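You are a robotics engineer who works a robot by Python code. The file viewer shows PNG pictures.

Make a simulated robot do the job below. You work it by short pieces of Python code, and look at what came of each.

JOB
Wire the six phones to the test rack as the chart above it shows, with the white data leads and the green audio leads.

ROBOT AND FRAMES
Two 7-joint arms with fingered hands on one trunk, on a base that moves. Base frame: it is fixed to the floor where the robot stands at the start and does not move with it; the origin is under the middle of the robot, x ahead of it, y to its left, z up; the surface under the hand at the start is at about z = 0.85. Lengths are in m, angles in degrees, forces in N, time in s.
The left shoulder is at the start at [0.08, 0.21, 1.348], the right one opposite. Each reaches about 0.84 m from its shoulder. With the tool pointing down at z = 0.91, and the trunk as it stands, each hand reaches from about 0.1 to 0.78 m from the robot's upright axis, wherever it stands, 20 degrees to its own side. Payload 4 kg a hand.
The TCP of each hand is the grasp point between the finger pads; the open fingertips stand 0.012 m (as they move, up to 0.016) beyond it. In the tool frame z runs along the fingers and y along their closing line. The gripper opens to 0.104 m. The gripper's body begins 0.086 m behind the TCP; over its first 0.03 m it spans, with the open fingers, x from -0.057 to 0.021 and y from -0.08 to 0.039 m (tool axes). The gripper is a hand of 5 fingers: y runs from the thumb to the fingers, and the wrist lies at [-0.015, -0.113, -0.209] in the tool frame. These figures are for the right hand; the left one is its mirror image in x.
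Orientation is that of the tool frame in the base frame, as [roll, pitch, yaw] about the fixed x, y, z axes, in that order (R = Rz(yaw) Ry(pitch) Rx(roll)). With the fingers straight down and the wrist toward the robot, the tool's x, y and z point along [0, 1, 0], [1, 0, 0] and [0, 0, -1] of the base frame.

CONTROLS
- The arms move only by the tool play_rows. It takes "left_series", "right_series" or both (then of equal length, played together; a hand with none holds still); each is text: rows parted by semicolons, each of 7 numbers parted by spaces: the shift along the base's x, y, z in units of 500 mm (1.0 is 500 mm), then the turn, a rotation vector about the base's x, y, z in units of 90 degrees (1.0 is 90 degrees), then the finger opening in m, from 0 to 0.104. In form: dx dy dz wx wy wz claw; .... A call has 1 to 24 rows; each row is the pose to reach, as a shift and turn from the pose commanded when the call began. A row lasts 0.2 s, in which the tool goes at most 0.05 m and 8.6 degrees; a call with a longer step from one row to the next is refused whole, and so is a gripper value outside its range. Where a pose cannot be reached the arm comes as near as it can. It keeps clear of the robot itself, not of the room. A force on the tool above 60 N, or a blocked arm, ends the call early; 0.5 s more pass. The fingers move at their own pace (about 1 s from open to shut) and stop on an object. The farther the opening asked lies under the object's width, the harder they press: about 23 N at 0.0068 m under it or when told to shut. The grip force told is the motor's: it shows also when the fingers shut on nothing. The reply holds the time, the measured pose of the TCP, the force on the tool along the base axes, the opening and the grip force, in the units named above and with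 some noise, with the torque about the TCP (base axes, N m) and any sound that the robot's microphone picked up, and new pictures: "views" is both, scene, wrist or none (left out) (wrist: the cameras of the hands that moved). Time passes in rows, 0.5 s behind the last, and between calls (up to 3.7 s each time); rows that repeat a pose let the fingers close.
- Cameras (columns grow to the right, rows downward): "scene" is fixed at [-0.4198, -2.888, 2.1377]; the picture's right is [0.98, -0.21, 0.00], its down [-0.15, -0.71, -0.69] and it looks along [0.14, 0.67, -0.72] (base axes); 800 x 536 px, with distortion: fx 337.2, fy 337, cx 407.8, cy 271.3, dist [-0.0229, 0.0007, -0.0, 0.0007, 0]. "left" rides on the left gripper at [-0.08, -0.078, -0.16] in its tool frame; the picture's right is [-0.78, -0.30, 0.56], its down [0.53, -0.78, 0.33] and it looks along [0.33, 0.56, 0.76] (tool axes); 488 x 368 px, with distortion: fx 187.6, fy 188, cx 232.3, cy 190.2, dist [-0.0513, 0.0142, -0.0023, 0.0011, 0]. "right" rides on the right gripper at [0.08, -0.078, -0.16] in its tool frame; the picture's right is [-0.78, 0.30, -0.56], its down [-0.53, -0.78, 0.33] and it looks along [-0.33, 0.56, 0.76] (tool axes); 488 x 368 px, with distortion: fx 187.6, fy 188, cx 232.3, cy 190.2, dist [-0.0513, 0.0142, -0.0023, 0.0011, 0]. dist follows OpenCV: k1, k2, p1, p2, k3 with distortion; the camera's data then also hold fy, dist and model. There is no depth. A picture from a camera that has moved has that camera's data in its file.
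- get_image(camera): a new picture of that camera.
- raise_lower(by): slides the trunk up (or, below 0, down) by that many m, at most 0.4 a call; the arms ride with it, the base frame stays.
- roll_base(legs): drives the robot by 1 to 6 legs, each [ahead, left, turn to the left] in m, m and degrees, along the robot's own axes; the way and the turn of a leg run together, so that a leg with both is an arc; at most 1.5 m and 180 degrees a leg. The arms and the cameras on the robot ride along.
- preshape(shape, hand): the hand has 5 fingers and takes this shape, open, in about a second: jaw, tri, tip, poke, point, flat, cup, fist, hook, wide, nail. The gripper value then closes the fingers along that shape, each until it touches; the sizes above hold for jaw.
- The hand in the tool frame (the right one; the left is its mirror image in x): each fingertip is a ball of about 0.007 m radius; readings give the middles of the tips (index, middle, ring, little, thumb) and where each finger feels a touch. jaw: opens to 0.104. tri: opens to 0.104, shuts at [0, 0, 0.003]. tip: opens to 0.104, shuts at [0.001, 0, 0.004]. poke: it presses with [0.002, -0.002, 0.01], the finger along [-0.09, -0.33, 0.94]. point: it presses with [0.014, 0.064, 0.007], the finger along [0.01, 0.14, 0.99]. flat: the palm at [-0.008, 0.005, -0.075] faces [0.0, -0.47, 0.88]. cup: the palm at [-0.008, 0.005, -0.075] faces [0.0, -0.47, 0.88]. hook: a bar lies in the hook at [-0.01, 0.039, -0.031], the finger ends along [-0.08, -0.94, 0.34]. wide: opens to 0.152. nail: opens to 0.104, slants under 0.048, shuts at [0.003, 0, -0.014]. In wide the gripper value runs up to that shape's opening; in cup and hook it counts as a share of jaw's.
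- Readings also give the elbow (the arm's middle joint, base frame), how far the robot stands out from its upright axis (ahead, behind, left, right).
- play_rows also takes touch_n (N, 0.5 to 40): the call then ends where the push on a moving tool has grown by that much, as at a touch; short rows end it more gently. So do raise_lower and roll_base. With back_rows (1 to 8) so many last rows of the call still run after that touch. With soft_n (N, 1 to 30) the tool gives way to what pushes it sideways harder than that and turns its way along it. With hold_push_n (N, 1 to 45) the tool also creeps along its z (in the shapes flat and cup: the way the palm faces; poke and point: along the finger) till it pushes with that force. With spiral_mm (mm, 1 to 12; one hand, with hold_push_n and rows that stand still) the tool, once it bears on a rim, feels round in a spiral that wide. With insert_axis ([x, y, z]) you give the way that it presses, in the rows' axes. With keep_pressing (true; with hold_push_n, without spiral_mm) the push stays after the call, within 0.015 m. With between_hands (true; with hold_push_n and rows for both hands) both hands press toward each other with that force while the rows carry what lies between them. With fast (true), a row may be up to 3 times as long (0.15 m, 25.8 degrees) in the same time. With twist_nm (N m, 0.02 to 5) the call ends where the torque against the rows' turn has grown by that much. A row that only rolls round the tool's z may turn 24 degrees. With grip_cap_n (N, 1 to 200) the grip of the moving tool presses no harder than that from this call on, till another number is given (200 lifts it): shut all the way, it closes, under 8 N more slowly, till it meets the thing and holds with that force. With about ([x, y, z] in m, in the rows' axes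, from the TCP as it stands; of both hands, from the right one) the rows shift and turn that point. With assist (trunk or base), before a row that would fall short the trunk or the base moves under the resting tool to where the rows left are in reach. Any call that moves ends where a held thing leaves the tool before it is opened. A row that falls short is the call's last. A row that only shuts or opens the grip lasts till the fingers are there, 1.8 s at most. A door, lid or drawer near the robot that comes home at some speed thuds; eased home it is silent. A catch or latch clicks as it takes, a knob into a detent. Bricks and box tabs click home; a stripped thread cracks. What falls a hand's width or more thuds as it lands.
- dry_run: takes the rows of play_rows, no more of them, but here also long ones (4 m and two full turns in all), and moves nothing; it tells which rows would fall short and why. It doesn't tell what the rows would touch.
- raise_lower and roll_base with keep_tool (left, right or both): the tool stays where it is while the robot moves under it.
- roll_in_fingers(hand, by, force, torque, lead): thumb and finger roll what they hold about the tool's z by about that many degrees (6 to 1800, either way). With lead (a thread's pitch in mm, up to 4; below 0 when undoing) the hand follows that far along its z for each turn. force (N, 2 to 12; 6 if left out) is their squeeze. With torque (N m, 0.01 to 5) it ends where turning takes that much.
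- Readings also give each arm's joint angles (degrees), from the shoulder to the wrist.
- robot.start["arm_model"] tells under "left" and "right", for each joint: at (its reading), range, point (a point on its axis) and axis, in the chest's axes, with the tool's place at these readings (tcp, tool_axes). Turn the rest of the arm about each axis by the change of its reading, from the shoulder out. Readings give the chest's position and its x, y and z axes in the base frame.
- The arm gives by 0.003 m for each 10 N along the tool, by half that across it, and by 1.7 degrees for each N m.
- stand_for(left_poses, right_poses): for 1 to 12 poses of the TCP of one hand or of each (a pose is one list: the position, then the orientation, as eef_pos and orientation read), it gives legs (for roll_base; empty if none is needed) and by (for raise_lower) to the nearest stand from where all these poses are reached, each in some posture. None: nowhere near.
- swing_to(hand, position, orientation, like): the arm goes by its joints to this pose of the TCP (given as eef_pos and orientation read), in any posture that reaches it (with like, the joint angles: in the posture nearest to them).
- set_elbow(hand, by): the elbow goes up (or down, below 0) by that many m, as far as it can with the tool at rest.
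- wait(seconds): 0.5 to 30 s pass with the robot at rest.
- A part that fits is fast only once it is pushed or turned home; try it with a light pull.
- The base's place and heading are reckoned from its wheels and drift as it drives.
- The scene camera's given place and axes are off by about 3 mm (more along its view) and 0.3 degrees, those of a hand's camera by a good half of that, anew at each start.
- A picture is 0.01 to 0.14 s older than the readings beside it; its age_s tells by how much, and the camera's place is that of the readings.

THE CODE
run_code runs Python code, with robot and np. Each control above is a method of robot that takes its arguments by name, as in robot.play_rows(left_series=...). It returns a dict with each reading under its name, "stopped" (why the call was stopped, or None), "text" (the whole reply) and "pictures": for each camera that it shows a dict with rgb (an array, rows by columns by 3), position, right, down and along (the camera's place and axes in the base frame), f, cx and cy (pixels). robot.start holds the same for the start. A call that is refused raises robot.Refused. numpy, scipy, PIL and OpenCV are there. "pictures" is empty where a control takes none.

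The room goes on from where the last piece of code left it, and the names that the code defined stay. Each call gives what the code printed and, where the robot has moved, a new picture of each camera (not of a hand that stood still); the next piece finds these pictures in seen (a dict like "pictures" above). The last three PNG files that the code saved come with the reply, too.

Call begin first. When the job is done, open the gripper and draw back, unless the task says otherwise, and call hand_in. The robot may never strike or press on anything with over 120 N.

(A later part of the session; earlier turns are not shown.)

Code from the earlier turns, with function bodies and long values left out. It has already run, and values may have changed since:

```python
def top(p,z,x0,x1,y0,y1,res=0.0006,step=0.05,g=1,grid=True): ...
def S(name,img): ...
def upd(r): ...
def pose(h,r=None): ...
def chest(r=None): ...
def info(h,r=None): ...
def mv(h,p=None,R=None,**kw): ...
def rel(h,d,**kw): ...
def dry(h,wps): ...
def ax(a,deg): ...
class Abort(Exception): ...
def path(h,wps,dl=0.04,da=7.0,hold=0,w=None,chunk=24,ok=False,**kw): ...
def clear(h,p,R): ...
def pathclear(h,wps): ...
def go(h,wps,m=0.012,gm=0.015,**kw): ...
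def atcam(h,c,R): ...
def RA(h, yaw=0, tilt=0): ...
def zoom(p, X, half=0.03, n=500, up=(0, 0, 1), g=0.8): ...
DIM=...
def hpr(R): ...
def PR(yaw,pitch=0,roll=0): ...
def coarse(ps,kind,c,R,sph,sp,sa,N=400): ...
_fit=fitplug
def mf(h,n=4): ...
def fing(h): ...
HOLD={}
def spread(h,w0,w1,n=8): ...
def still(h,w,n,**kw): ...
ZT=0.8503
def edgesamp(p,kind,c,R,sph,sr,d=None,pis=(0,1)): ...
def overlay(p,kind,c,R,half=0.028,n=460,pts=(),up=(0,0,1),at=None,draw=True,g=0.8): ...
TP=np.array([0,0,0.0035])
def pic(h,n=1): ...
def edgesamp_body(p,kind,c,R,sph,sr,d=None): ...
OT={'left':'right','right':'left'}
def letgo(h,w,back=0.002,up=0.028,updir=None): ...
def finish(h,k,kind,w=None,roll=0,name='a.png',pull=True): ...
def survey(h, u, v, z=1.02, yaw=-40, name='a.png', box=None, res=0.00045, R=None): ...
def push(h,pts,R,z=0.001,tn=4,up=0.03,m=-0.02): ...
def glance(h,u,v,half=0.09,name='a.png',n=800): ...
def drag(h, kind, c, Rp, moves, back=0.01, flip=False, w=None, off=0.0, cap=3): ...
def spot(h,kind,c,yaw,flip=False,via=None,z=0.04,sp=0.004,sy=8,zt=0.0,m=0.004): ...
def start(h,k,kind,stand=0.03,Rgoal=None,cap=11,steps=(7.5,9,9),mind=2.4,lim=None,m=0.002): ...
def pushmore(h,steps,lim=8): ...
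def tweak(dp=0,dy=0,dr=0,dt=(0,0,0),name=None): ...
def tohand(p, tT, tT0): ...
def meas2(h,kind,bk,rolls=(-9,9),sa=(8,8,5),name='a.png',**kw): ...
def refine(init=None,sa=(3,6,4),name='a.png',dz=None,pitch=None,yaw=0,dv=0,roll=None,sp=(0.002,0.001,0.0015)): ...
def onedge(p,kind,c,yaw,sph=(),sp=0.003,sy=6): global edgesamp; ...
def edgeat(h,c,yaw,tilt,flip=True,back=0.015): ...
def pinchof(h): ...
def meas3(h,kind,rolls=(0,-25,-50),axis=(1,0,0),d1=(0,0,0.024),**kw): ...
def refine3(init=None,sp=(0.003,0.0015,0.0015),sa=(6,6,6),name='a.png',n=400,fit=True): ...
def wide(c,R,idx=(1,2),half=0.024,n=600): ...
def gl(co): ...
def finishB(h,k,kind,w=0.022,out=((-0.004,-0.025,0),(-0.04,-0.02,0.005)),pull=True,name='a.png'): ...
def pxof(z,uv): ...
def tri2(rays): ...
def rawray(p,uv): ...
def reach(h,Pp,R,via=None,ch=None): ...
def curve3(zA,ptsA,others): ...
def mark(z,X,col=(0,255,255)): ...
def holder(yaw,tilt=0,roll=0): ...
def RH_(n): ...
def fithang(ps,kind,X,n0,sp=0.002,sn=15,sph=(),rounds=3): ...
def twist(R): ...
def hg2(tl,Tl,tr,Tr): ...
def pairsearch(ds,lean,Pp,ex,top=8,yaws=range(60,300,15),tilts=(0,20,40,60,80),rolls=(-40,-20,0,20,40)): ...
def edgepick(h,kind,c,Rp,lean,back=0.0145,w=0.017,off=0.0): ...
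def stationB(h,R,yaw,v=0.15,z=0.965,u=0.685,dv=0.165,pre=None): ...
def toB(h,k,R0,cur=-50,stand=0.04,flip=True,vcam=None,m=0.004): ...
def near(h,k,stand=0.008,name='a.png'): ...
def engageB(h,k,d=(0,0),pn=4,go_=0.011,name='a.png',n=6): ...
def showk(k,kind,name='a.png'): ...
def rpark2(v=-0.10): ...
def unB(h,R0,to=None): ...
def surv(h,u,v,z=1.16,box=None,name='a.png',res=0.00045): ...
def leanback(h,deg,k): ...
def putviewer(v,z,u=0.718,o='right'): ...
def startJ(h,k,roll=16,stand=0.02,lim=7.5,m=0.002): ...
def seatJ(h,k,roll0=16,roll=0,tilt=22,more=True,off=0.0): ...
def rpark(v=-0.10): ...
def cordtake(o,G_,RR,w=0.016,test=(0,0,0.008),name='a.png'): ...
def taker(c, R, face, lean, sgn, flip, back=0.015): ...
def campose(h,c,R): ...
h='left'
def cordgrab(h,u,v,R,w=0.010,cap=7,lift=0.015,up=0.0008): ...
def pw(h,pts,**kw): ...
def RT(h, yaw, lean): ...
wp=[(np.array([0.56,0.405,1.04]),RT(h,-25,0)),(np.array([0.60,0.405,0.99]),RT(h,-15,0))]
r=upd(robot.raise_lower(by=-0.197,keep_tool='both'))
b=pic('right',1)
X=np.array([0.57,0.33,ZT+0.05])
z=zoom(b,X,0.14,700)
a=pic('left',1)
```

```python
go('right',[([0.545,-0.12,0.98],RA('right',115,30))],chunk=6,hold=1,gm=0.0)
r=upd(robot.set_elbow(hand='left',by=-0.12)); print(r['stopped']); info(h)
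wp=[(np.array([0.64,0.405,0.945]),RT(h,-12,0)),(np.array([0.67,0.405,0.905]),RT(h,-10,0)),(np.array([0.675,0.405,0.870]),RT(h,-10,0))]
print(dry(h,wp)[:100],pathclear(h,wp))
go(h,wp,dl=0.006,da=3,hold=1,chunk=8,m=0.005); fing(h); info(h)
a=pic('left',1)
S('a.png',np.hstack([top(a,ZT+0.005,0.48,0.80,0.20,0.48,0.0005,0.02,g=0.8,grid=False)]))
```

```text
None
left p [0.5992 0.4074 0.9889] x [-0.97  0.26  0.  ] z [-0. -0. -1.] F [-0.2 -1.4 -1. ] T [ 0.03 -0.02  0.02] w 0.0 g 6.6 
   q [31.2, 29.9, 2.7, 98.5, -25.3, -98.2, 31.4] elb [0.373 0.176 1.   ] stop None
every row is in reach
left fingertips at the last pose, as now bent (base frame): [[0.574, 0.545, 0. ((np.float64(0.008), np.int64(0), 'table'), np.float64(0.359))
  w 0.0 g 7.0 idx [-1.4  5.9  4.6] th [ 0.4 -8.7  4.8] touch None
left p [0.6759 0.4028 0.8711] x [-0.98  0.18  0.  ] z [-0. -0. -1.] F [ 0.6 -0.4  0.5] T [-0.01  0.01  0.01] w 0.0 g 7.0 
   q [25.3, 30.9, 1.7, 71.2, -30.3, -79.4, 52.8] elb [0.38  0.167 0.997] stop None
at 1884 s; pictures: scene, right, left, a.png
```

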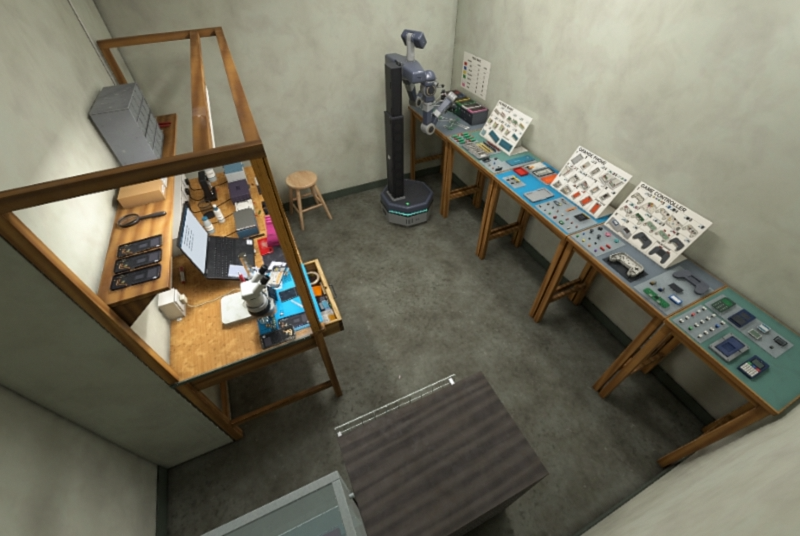

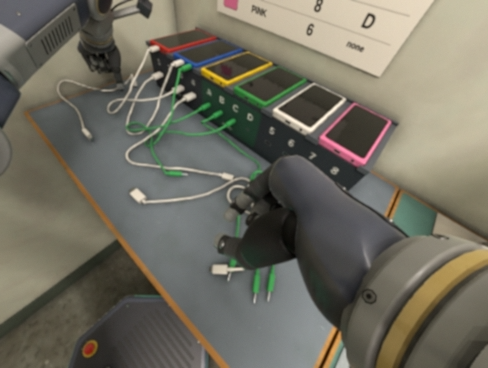

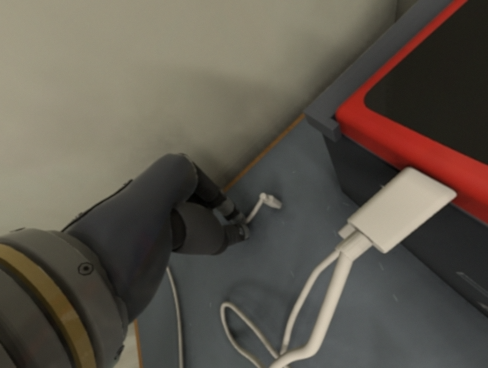

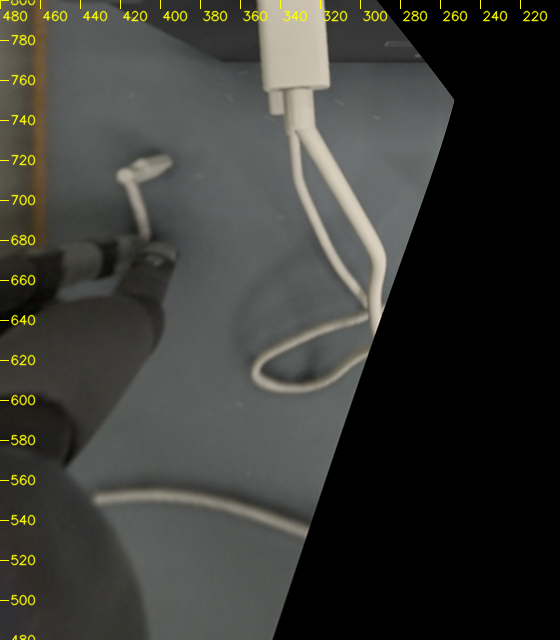

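```python
t0,T0=pose(h)
path(h,[(t0+[-0.025,0.0,-0.004],T0)],dl=0.004,hold=1)
spread(h,0.0,0.012,6); rel(h,[-0.01,-0.01,0.06],dl=0.012,hold=1)
go(h,[([0.62,0.33,0.99],RA(h,-45,0))],chunk=6,m=0.004)
a=surv('left',0.60,0.19,box=(0.44,0.78,-0.08,0.47)); info('left')
```

```text
left p [0.5982 0.2813 0.9907] x [-0.17  0.98  0.06] z [-0.37 -0.   -0.93] F [-0.2 -0.1 -0.1] T [ 0.03  0.01 -0.01] w 0.0116 g 0.0 
   q [54.6, 38.4, -34.5, 100.0, 22.7, -114.2, -0.9] elb [0.35  0.255 1.024] stop None
at 1895 s; pictures: scene, left, a.png
```

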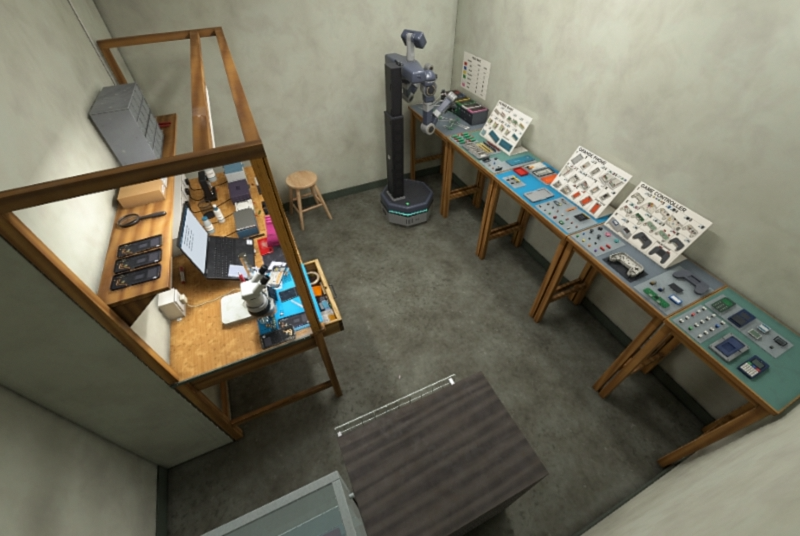

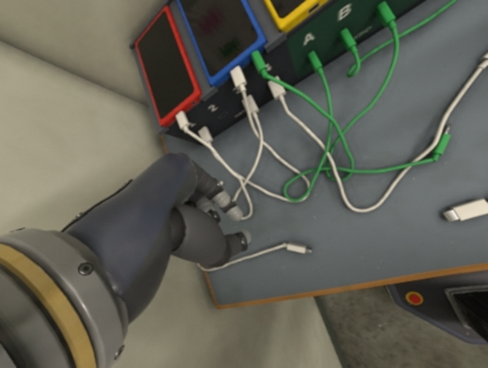

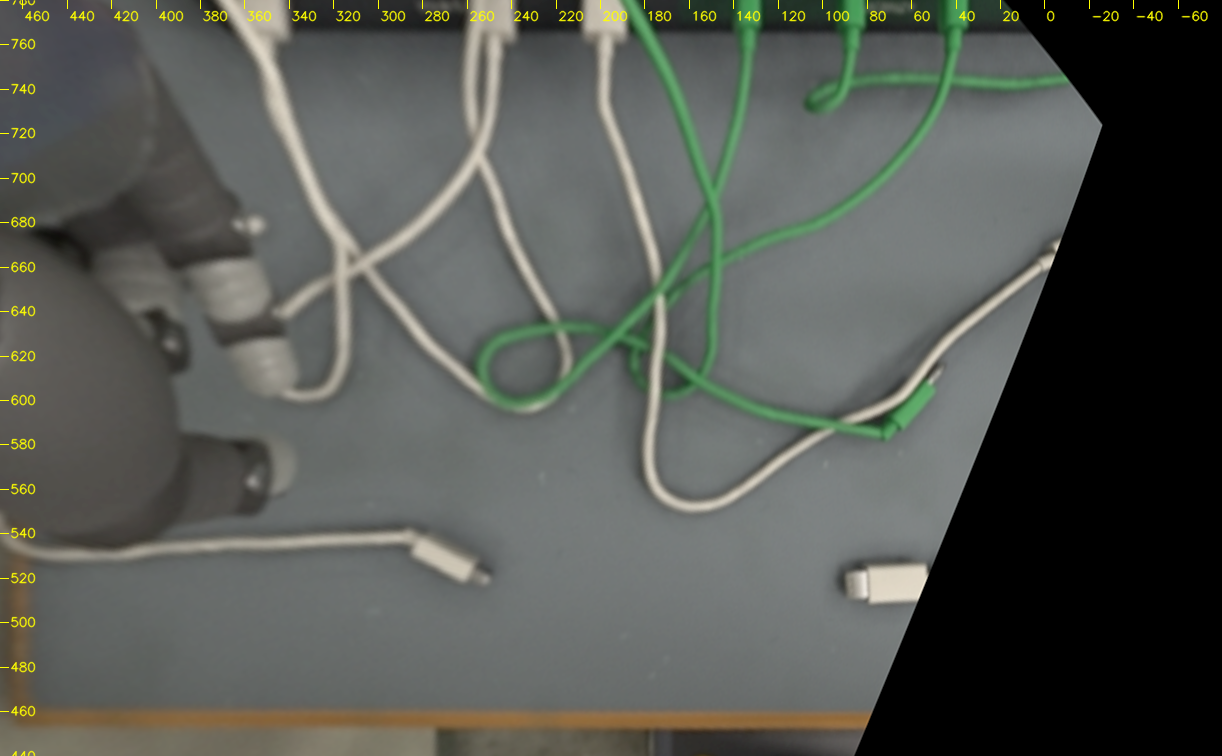

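```python
R1=RA('left',-120,0)
go('left',[([0.56,0.16,0.97],RA('left',-95,5)),([0.54,0.03,0.95],R1)],chunk=6,m=0.004,hold=1); info('left')
Rr=RA('right',168,0)
pw('right',[((0.60,-0.16,0.065),Rr)],chunk=8,hold=2,w=0.011,m=0.004); info('right')
a=pic('left',2); b=pic('right',2); X=np.array([0.565,-0.15,ZT+0.012])
z1=zoom(b,X,0.06,700,up=(1,0,0)); z2=zoom(a,X,0.06,700)
S('a.png',np.hstack([z1['rgb'],z2['rgb']]))
```

```text
left p [0.5388 0.032  0.9513] x [0.5  0.86 0.  ] z [-0.  0. -1.] F [-0.  -0.1 -0.6] T [-0.03  0.03 -0.02] w 0.0116 g 0.0 
   q [46.9, -5.8, -46.7, 129.5, 13.9, -93.1, -26.4] elb [0.212 0.089 0.971] stop None
right p [ 0.599  -0.1613  0.9183] x [-0.98  0.2   0.  ] z [ 0.  0. -1.] F [0.5 0.9 0.5] T [-0.03 -0.   -0.02] w 0.0089 g 0.0 
   q [8.0, 19.6, -18.0, 97.4, 40.6, -97.7, -56.5] elb [ 0.334 -0.331  0.98 ] stop None
at 1901 s; pictures: scene, right, left, a.png
```

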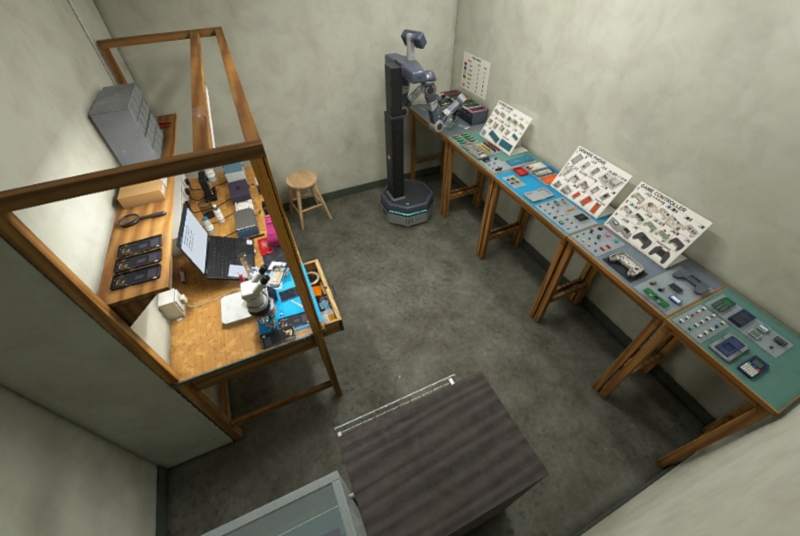

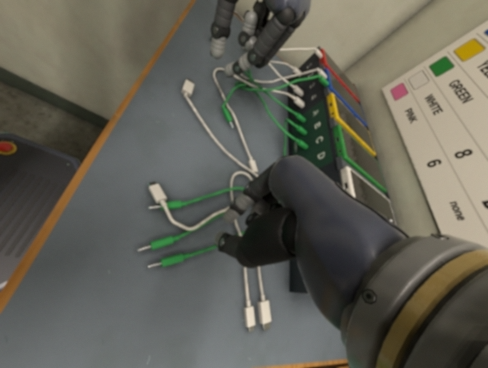

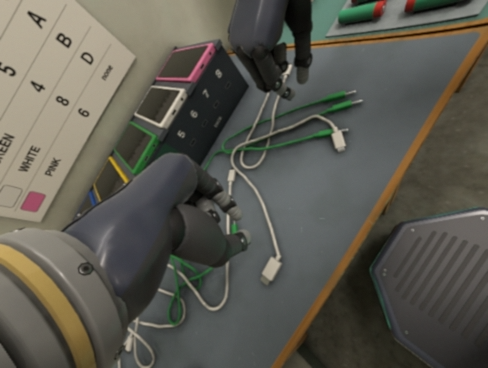

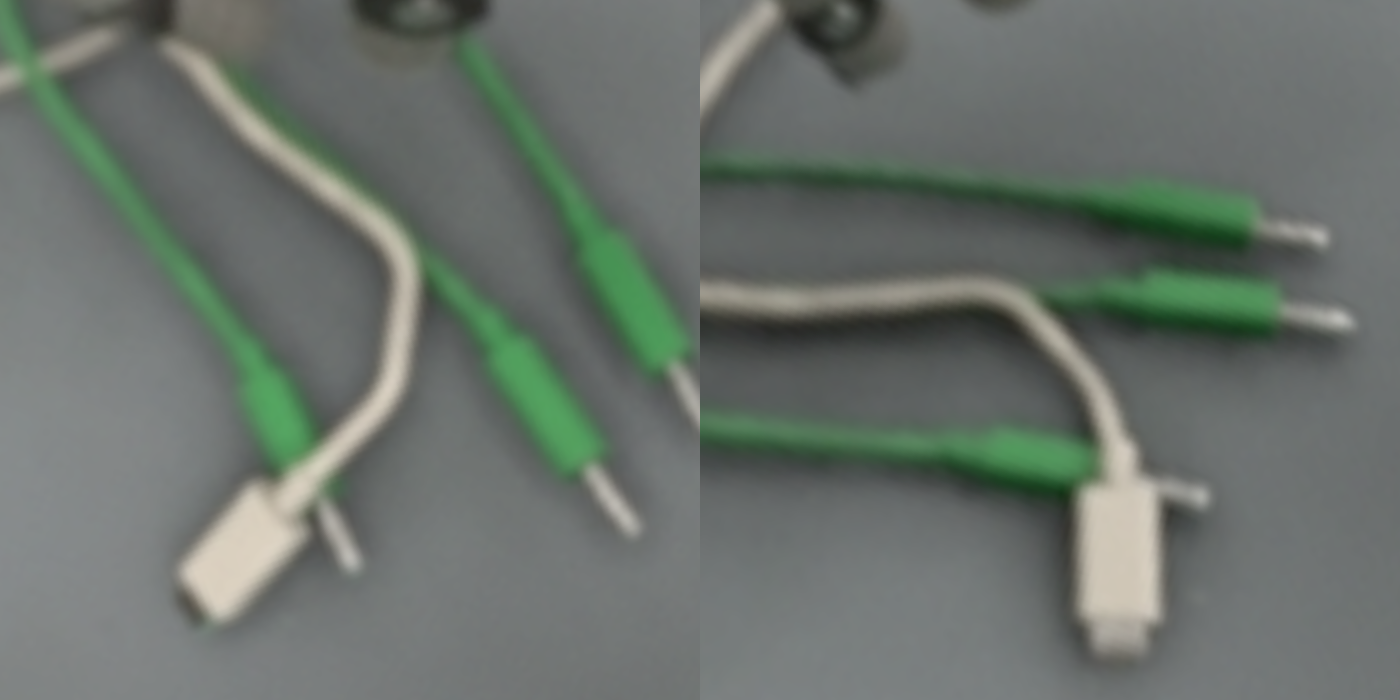

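```python
C3=curve3(z1,[(290,500),(340,450),(390,395),(403,330),(403,262),(365,210),(300,165),(240,115)],[(z2,[(420,470),(412,430),(385,372),(340,322),(300,292),(240,290),(170,296),(100,300),(10,296)])]); print((C3*[1000,1000,1000,1]-[0,0,ZT*1000,0]).round(1))
print(np.cumsum(np.linalg.norm(np.diff(C3[:,:3],axis=0),axis=1))*1000)
```

```text
[[ 539.8 -138.9   10.9    3.4]
 [ 548.6 -146.7    7.3    0.4]
 [ 558.9 -154.3    2.4    0.3]
 [ 570.  -157.3    4.2    0.6]
 [ 581.9 -158.     6.2    0.5]
 [ 592.5 -150.9    6.1    0.4]
 [ 602.1 -139.     7.7    0.3]
 [ 613.  -127.5    9.2    0.3]]
[12.2604 25.934  37.6004 49.6792 62.3823 77.8084 93.7216]
at 1901 s; pictures: none, as the robot has not moved
```

```python
go('left',[([0.54,0.09,0.96],RA('left',-125,0))],chunk=6,m=0.004)
Rr=RA('right',170,0)
pw('right',[((0.571,-0.1555,0.04),Rr)],hold=2,w=0.009,m=0.003)
d=cordgrab('right',0.571,-0.1555,Rr,w=0.009,lift=0.018)
a=pic('left',2); b=pic('right',2); X=pinchof('right')
z1=zoom(b,X,0.06,600,up=(1,0,0)); z2=zoom(a,X,0.06,600)
S('a.png',np.hstack([z1['rgb'],z2['rgb']]))
```

```text
STOPPED stopped in row 13 (right hand): the force on the tool changed by as much as was asked; the commanded pose now lies on the row's line, as far along as the tool got
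[-1.1 -0.6  3.8] [0.34 0.26 0.66]
  w 0.0083 g 0.1 idx [ 1.1 12.4  4.3] th [ -0.4 -13.9   3.3] touch None
[-0.43 -0.08  0.06]
  w 0.0 g 6.7 idx [2.1 4.7 4.5] th [-0.4 -4.4  3.4] touch None
  w 0.0 g 7.0 idx [2.1 4.7 4.5] th [-1.1 -6.4  2.5] touch None
  w 0.0 g 6.7 idx [1.8 4.6 3.5] th [-1.5 -5.4  3.1] touch None
tips apart 10.5
at 1913 s; pictures: scene, right, left, a.png
```

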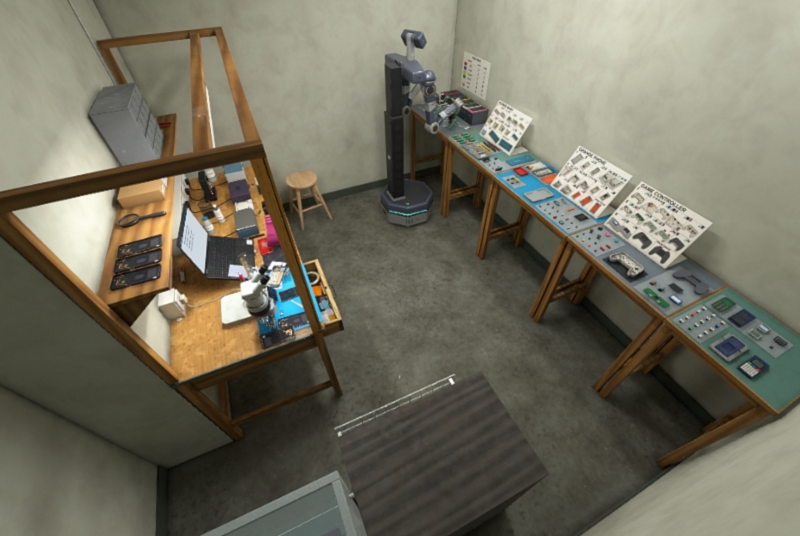

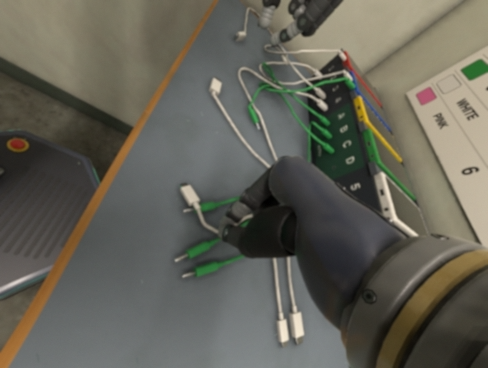

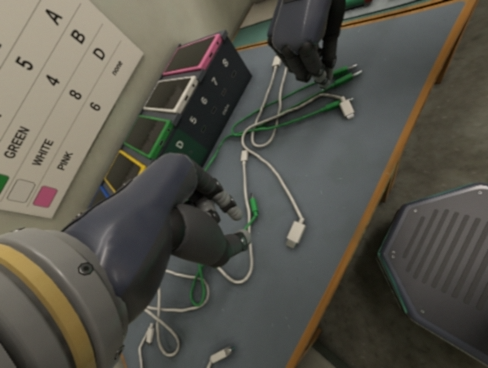

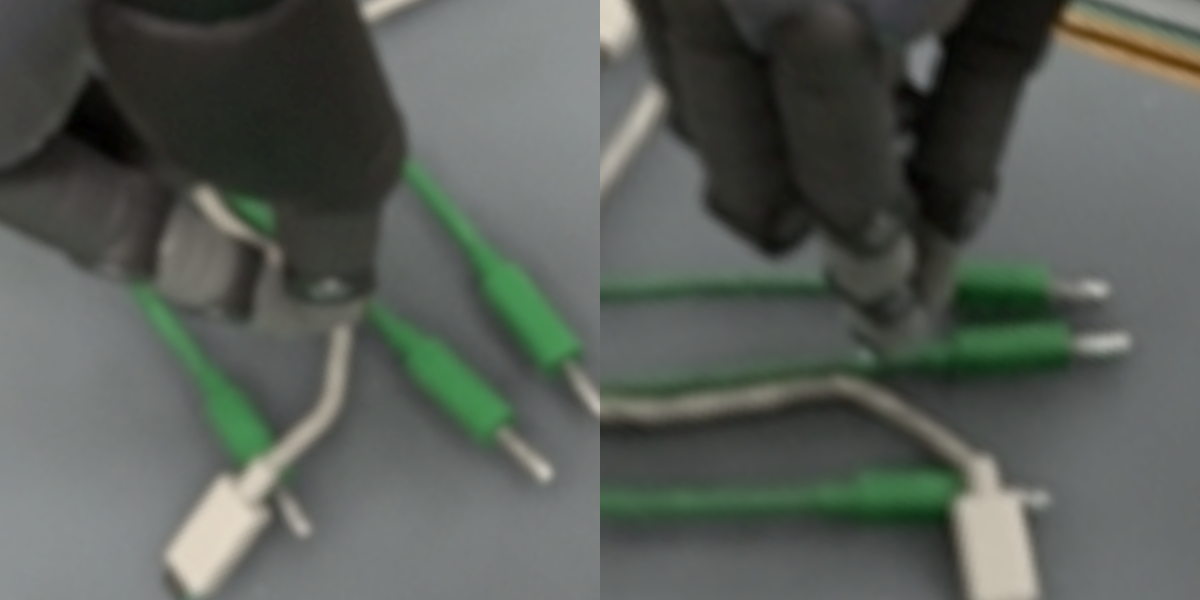

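```python
still('right',0.009,2)
for yaw in (200,215,230,50): print(yaw,reach('right',[0.603,-0.138,ZT+0.01],RA('right',yaw,0),via=[(pose('right')[0],RA('right',(170+yaw)/2,0))]))
Rr=RA('right',212,0)
pw('right',[((0.60,-0.15,0.05),RA('right',190,0)),((0.635,-0.125,0.06),Rr)],chunk=8,hold=2,m=0.004); info('right')
a=pic('left',2); b=pic('right',2); X=np.array([0.60,-0.138,ZT+0.007])
z1=zoom(b,X,0.05,700,up=(1,0,0)); z2=zoom(a,X,0.05,700)
for z in (z1,z2): mark(z,C3[4:,:3])
S('a.png',np.hstack([z1['rgb'],z2['rgb']]))
```

```text
200 (array([   4.,   29.,  -23.,   74.,   49., -100.,  -85.]), 15, 14, array([ 0.38 , -0.331,  0.997]))
215 (array([   3.,   35.,  -26.,   67.,   51., -105.,  -97.]), 10, 10, array([ 0.406, -0.329,  1.011]))
230 (array([   0.,   40.,  -29.,   59.,   53., -110., -108.]), 5, 5, array([ 0.43 , -0.324,  1.026]))
50 (array([ -17.,   18.,  -34.,   89.,  -28., -102.,   82.]), 13, 13, array([ 0.33 , -0.301,  0.978]))
right p [ 0.6356 -0.1244  0.915 ] x [-0.85 -0.53  0.01] z [-0.01  0.   -1.  ] F [-0.5 -0.1 -0.3] T [ 0.01 -0.01  0.  ] w 0.0086 g 0.0 
   q [0.2, 42.7, -23.6, 64.1, 54.6, -107.7, -90.2] elb [ 0.442 -0.32   1.035] stop None
at 1917 s; pictures: scene, right, a.png
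```

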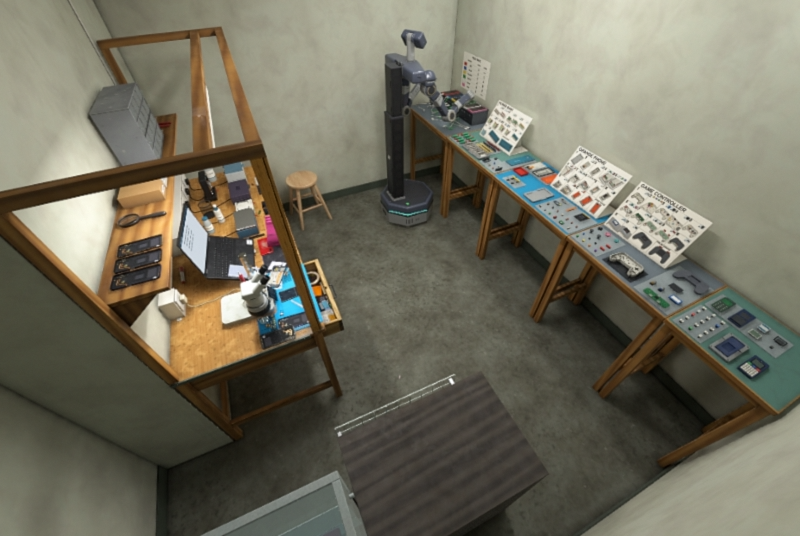

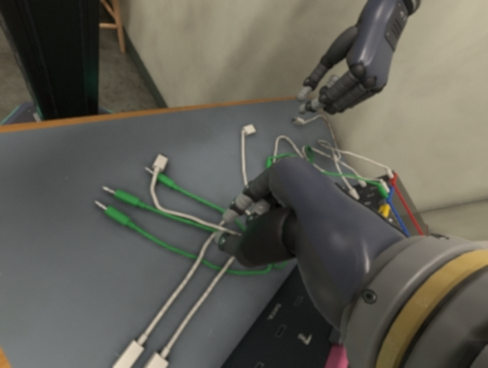

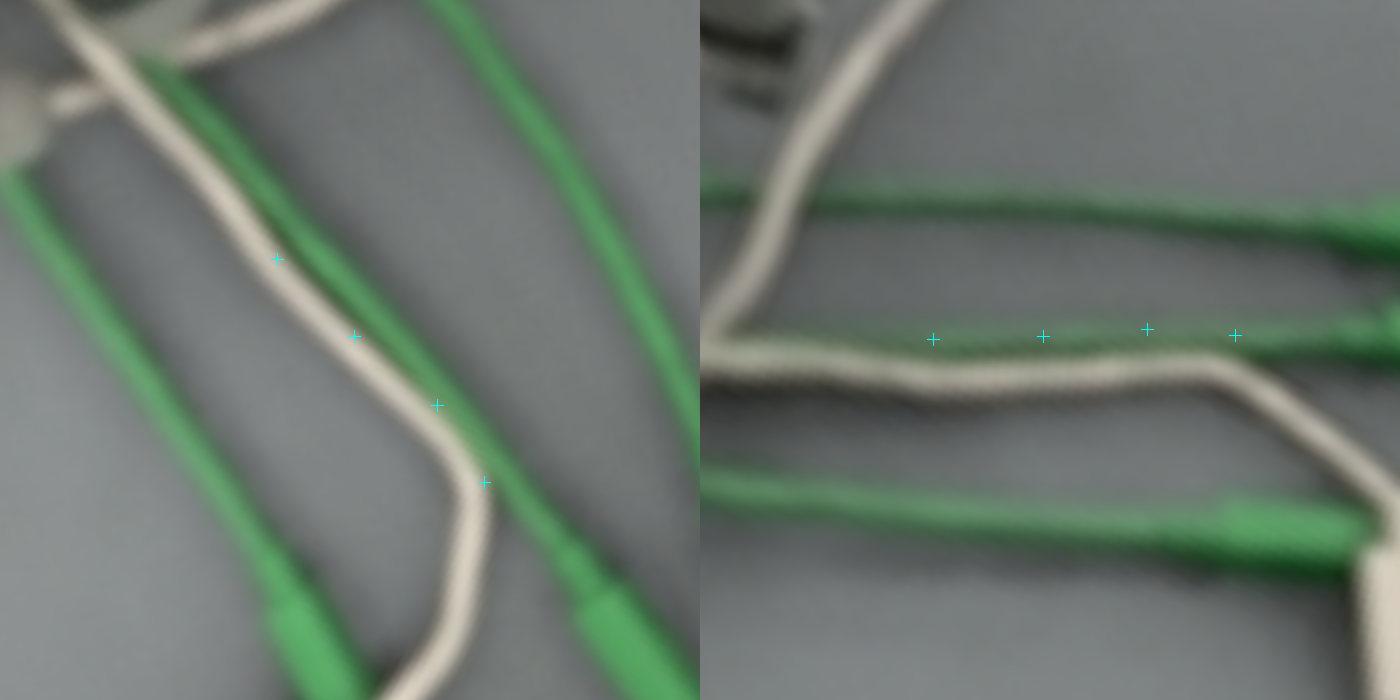

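```python
Rr=RA('right',133,10)
pw('right',[((0.60,-0.15,0.06),RA('right',170,0)),((0.555,-0.155,0.055),Rr)],chunk=8,hold=2,m=0.004,w=0.019)
go('left',[([0.52,0.03,0.94],RA('left',-135,15))],chunk=6,m=0.004,hold=2)
a=pic('left',3); b=pic('right',3); X=np.array([0.53,-0.128,ZT+0.007])
z1=zoom(b,X,0.03,600,up=(1,0,0)); z2=zoom(a,X,0.03,600)
for z in (z1,z2): mark(z,X)
S('a.png',np.hstack([z1['rgb'],z2['rgb']]))
```

```text
at 1922 s; pictures: scene, right, left, a.png
```

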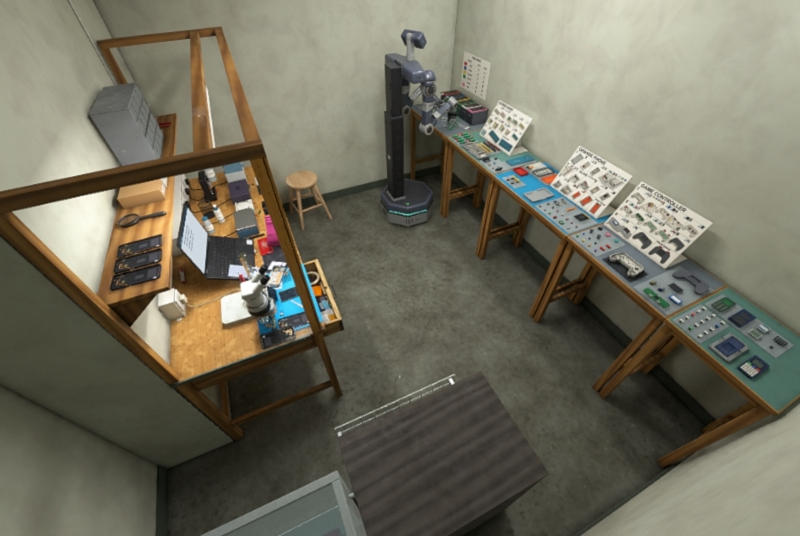

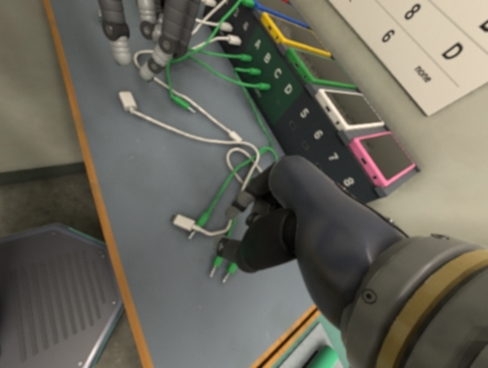

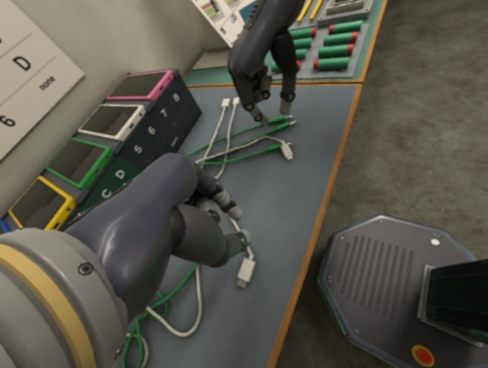

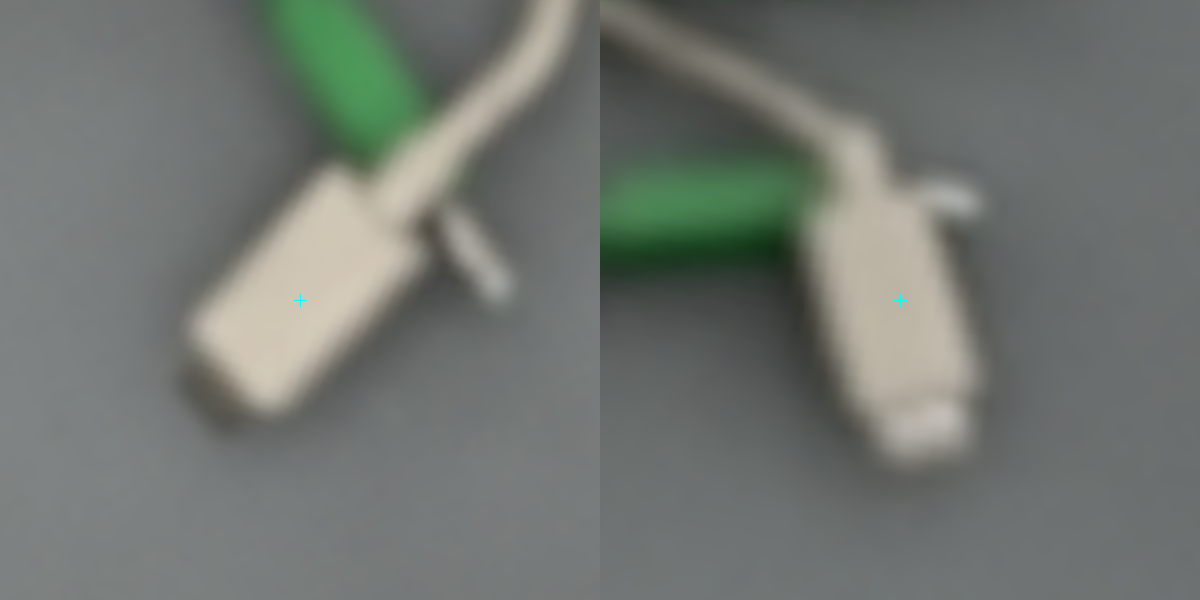

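```python
def fitfree(ps,kind,c,R,sp=(0.002,0.002,0.002),sa=(8,8,6),sph=()):
    global edgesamp
    c1,R1=coarse(ps,kind,np.array(c,float),R,sph,sp,sa,N=700)
    e=edgesamp; edgesamp=edgesamp_body
    try: return _fit(ps,kind,c1,R1,sph,sp,sa,srs=(2,1.5,1,1))
    finally: edgesamp=e
c,Rp=fitfree([b,a],'C',[0.5225,-0.1215,ZT+0.0045],PR(138,-17,0))
for bk in (0,0.015,0.017,0.023): print(bk,((c-Rp[:,0]*bk-[0,0,ZT])*1000).round(1))
S('a.png',np.hstack([overlay(p,'C',c,Rp,0.025,550,up=u_) for p,u_ in ((b,(1,0,0)),(a,(0,0,1)))]))
```

```text
C front [ 524.2 -120.1  853.3] ypr [131.7 -13.4  -0.6] n [52, 28] rms [0.15, 0.2] sd [0.3 0.2 0.8 7.9 3.6 1.1] 
0 [ 524.2 -120.1    3. ]
0.015 [ 533.9 -131.     6.5]
0.017 [ 535.2 -132.5    7. ]
0.023 [ 539.1 -136.8    8.3]
at 1922 s; pictures: a.png
```

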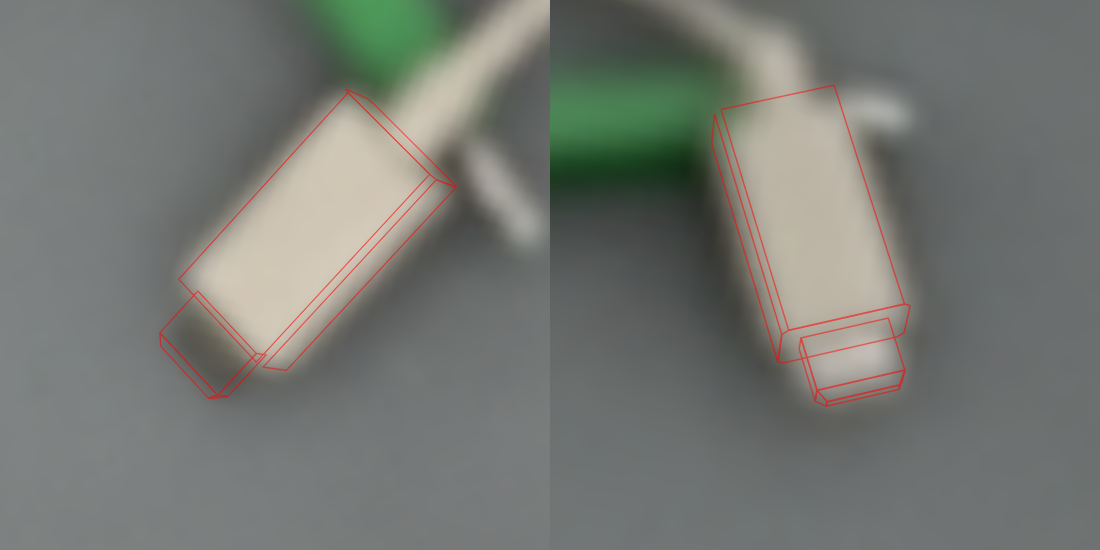

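```python
go('left',[([0.53,0.13,0.96],RA('left',-130,15))],chunk=6,m=0.004,hold=1)
def sidepick(h,kind,c,Rp,back=0.015,tilt=0,w=None,off=0.0,cap=15,lift=0.025,up=0.0006):
    yaw=hpr(Rp)[0]; R=RA(h,yaw,tilt); w=w or DIM[kind]['W']+0.007
    G_=c-Rp[:,0]*back+R[:,1]*off; zc=G_[2]; G_[2]=max(G_[2],ZT+0.0085); t=G_-R@TP
    go(h,[(t+[0,0,0.035],R),(t+[0,0,0.016],R)],dl=0.01,hold=2,w=w,m=0.002,gm=0.004); e=t+[0,0,0.016]-pose(h)[0]
    r=mv(h,t+[e[0]*0.5,e[1]*0.5,-0.004],R,dl=0.001,touch_n=1.5,ok=True); print('down',((pose(h)[0]-t)*1000).round(1),mf(h,3)); fing(h)
    dz=(pose(h)[0]-t)[2]
    if dz>0.002: raise Abort('stopped high')
    rel(h,[0,0,up+max(0,zc-ZT-0.0075)],hold=2); a0=pic(h,2)
    still(h,0.0,3,grip_cap_n=4); still(h,0.0,2,grip_cap_n=9); still(h,0.0,2,grip_cap_n=cap); fing(h)
    tG,TG=pose(h); HOLD[h]=(kind,TG.T@(c-tG),TG.T@Rp)
    rel(h,[0,0,lift],dl=0.005,hold=2); fing(h); a1=pic(h,2); t1,T1=pose(h); b1=pic(OT[h],2)
    c1,R1=t1+T1@HOLD[h][1],T1@HOLD[h][2]
    S('b.png',np.hstack([overlay(a0,kind,c,Rp,0.025,450,up=Rp[:,0]),overlay(a1,kind,c1,R1,0.025,450,up=Rp[:,0]),overlay(b1,kind,c1,R1,0.025,450)]))
    return R
for tl in (0,-15,-25): print(tl,reach('right',c-Rp[:,0]*0.011,RA('right',131.7,tl)))
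R=sidepick('right','C',c,Rp,back=0.011,tilt=-15); info('right')
```

```text
0 (array([ -1.,  -8., -22., 112.,   9., -70., -20.]), 35, 34, array([ 0.191, -0.32 ,  0.973]))
-15 (array([ -7., -11., -29., 113., -13., -64., -13.]), 34, 32, array([ 0.178, -0.33 ,  0.977]))
-25 (array([-10., -12., -34., 111., -29., -63.,  -6.]), 36, 32, array([ 0.175, -0.336,  0.978]))
STOPPED stopped in row 19 (right hand): the force on the tool changed by as much as was asked; the commanded pose now lies on the row's line, as far along as the tool got
down [ 0.2 -1.1 -0.3] [ 0.51 -0.13  1.41]
  w 0.0215 g 0.0 idx [ 0.2 16.6  3.3] th [  0.3 -17.6   2.7] touch [None, None, None, None, [0.0025, -0.0199, 0.0121]]
  w 0.0011 g 5.0 idx [1.8 5.8 4. ] th [-0.3 -7.4  2. ] touch [[0.0022, 0.0005, 0.0069], None, None, None, [0.0013, -0.0048, 0.0067]]
STOPPED stopped in row 4 (right hand): the held thing left the tool; the commanded pose is now the measured one
right p [ 0.5317 -0.1284  0.8727] x [-0.64  0.72 -0.27] z [ 0.17 -0.2  -0.96] F [0.3 0.3 0.3] T [-0.02 -0.04 -0.02] w 0.0002 g 10.9 
   q [-8.2, -10.1, -28.0, 115.4, -12.7, -67.5, -12.6] elb [ 0.183 -0.329  0.976] stop stopped in row 4 (right hand): the held thing left the tool; the commanded pose is now the measured one
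Traceback (most recent call last):
  File "code266", line 12, in sidepick
    rel(h,[0,0,lift],dl=0.005,hold=2); fing(h); a1=pic(h,2); t1,T1=pose(h); b1=pic(OT[h],2)
    ~~~^^^^^^^^^^^^^^^^^^^^^^^^^^^^^^
  File "code5", line 29, in rel
    def rel(h,d,**kw): return mv(h,pose(h)[0]+np.asarray(d,float),**kw)
                              ~~^^^^^^^^^^^^^^^^^^^^^^^^^^^^^^^^^^^^^^^
  File "code5", line 28, in mv
    def mv(h,p=None,R=None,**kw): return path(h,[(p,R)],**kw)
                                         ~~~~^^^^^^^^^^^^^^^^
  File "code7", line 12, in path
    info(h); raise Abort(r['stopped'])
             ^^^^^^^^^^^^^^^^^^^^^^^^^
Abort: stopped in row 4 (right hand): the held thing left the tool; the commanded pose is now the measured one
at 1935 s; pictures: scene, right, left
```

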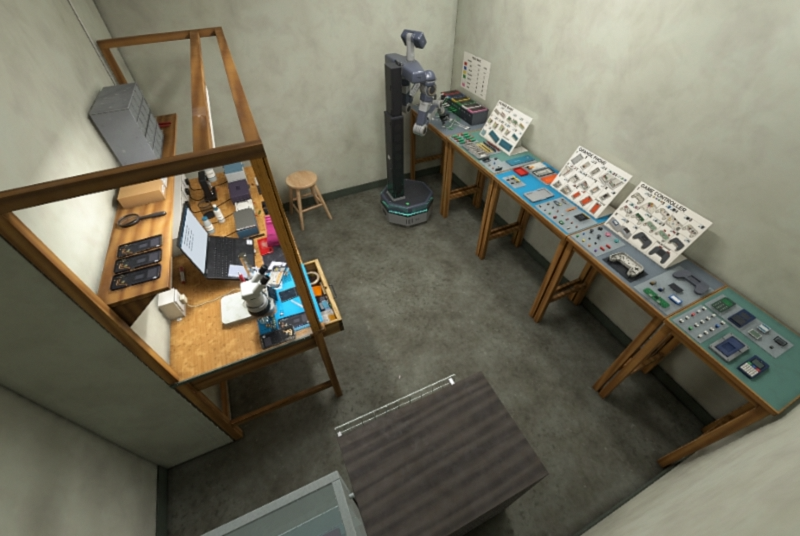

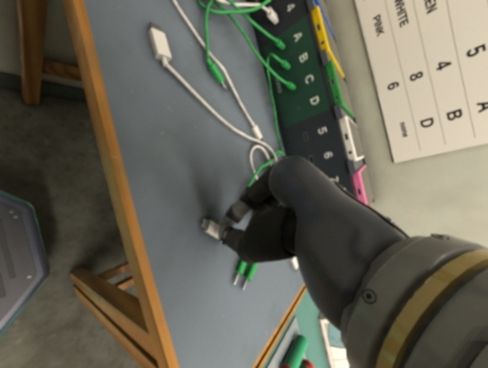

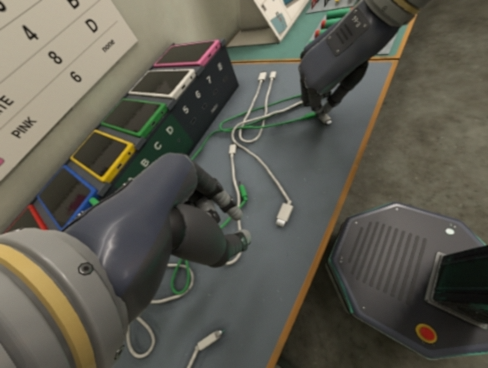

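```python
still('right',0.012,2)
Rr=RA('right',133,10)
pw('right',[((0.535,-0.133,0.045),RA('right',132,-5)),((0.555,-0.155,0.055),Rr)],chunk=8,hold=2,m=0.004)
a=pic('left',3); b=pic('right',3); X=np.array([0.545,-0.135,ZT+0.007])
z1=zoom(b,X,0.05,600,up=(1,0,0)); z2=zoom(a,X,0.05,600)
S('a.png',np.hstack([z1['rgb'],z2['rgb']]))
c,Rp=fitfree([b,a],'C',c,Rp); print(c,hpr(Rp))
```

```text
C front [ 519.6 -122.5  856.8] ypr [136.9  -0.6  24.6] n [53, 22] rms [0.24, 0.44] sd [ 0.5  0.3  0.7 11.1  3.1  1.8] 
[ 0.5196 -0.1225  0.8568] [136.9  -0.6  24.6]
at 1938 s; pictures: scene, right, a.png
```

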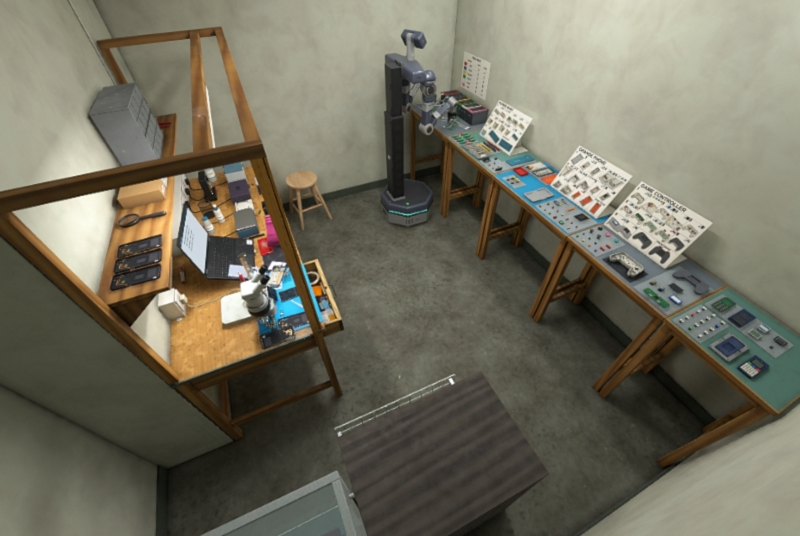

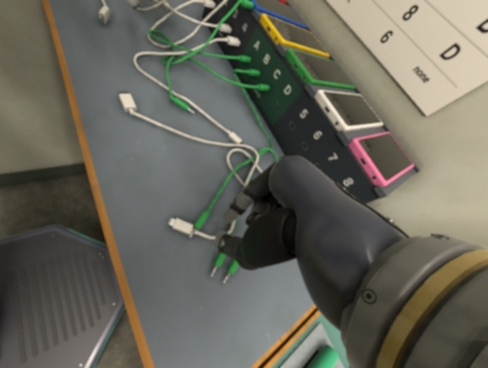

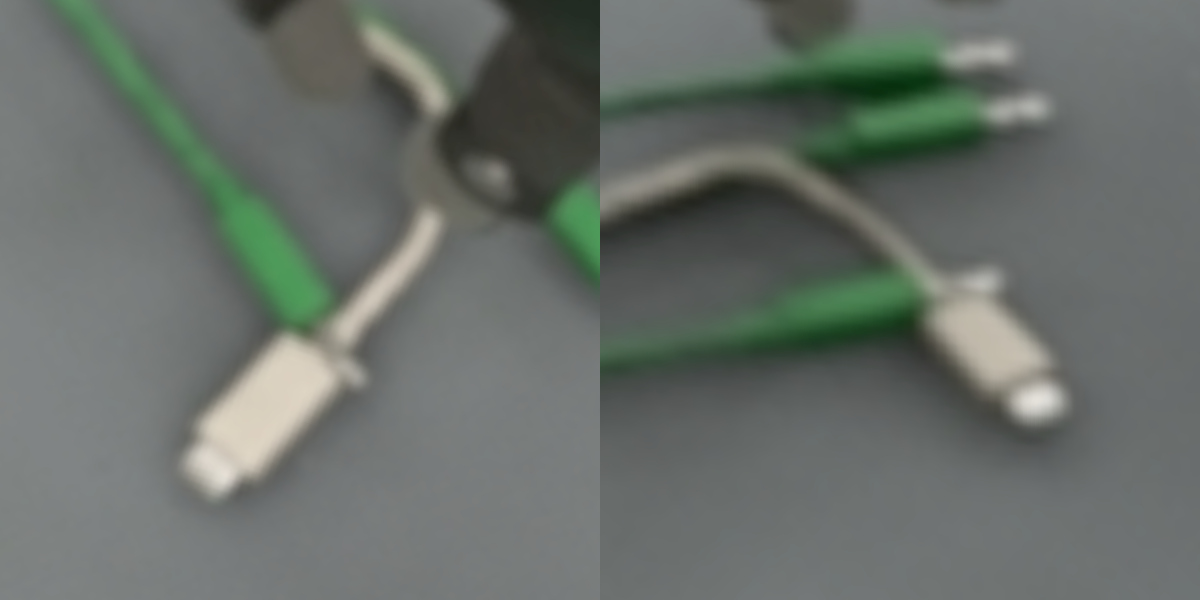

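```python
Rr=RA('right',170,0)
pw('right',[((0.61,-0.17,0.07),Rr)],chunk=8,hold=2,m=0.004,w=0.010)
R1=RA('left',-115,35); p1,_=atcam('left',[0.53,0.07,1.0],R1); print(p1,reach('left',p1,R1),clear('left',p1,R1))
R1=ax([1,0,0],-35)@RA('left',-95,0); p1,_=atcam('left',[0.53,0.10,1.0],R1); print(p1,reach('left',p1,R1),clear('left',p1,R1))
```

```text
[0.5882 0.0137 0.8259] (array([ 48.,   4., -35.,  88.,  50., -79., -30.]), 36, 10, array([0.25 , 0.118, 0.968])) (np.float64(-0.036), np.int64(0), 'table')
[0.613  0.0679 0.8299] (array([ 55.,  -3., -30.,  93.,  47., -70., -26.]), 45, 12, array([0.228, 0.086, 0.97 ])) (np.float64(-0.033), np.int64(1), 'table')
at 1940 s; pictures: scene, right
```

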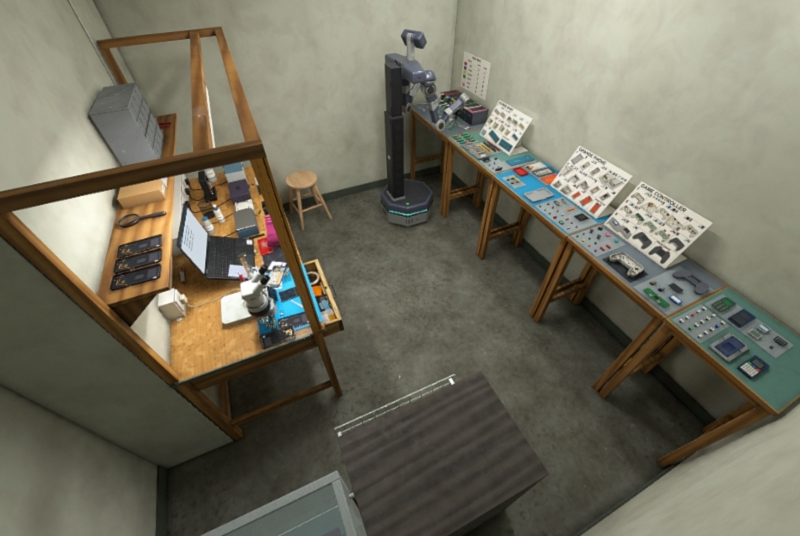

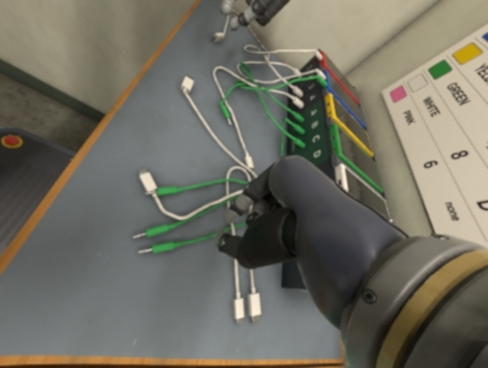

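```python
a=pic('left',3); b=pic('right',3); X=np.array([0.57,-0.15,ZT+0.007])
z1=zoom(b,X,0.05,700,up=(1,0,0)); z2=zoom(a,X,0.05,700)
S('a.png',np.hstack([z1['rgb'],z2['rgb']])); print(a['position'],b['position'])
```

```text
[0.4488 0.1508 1.1319] [ 0.5205 -0.2329  1.0823]
at 1940 s; pictures: a.png
```

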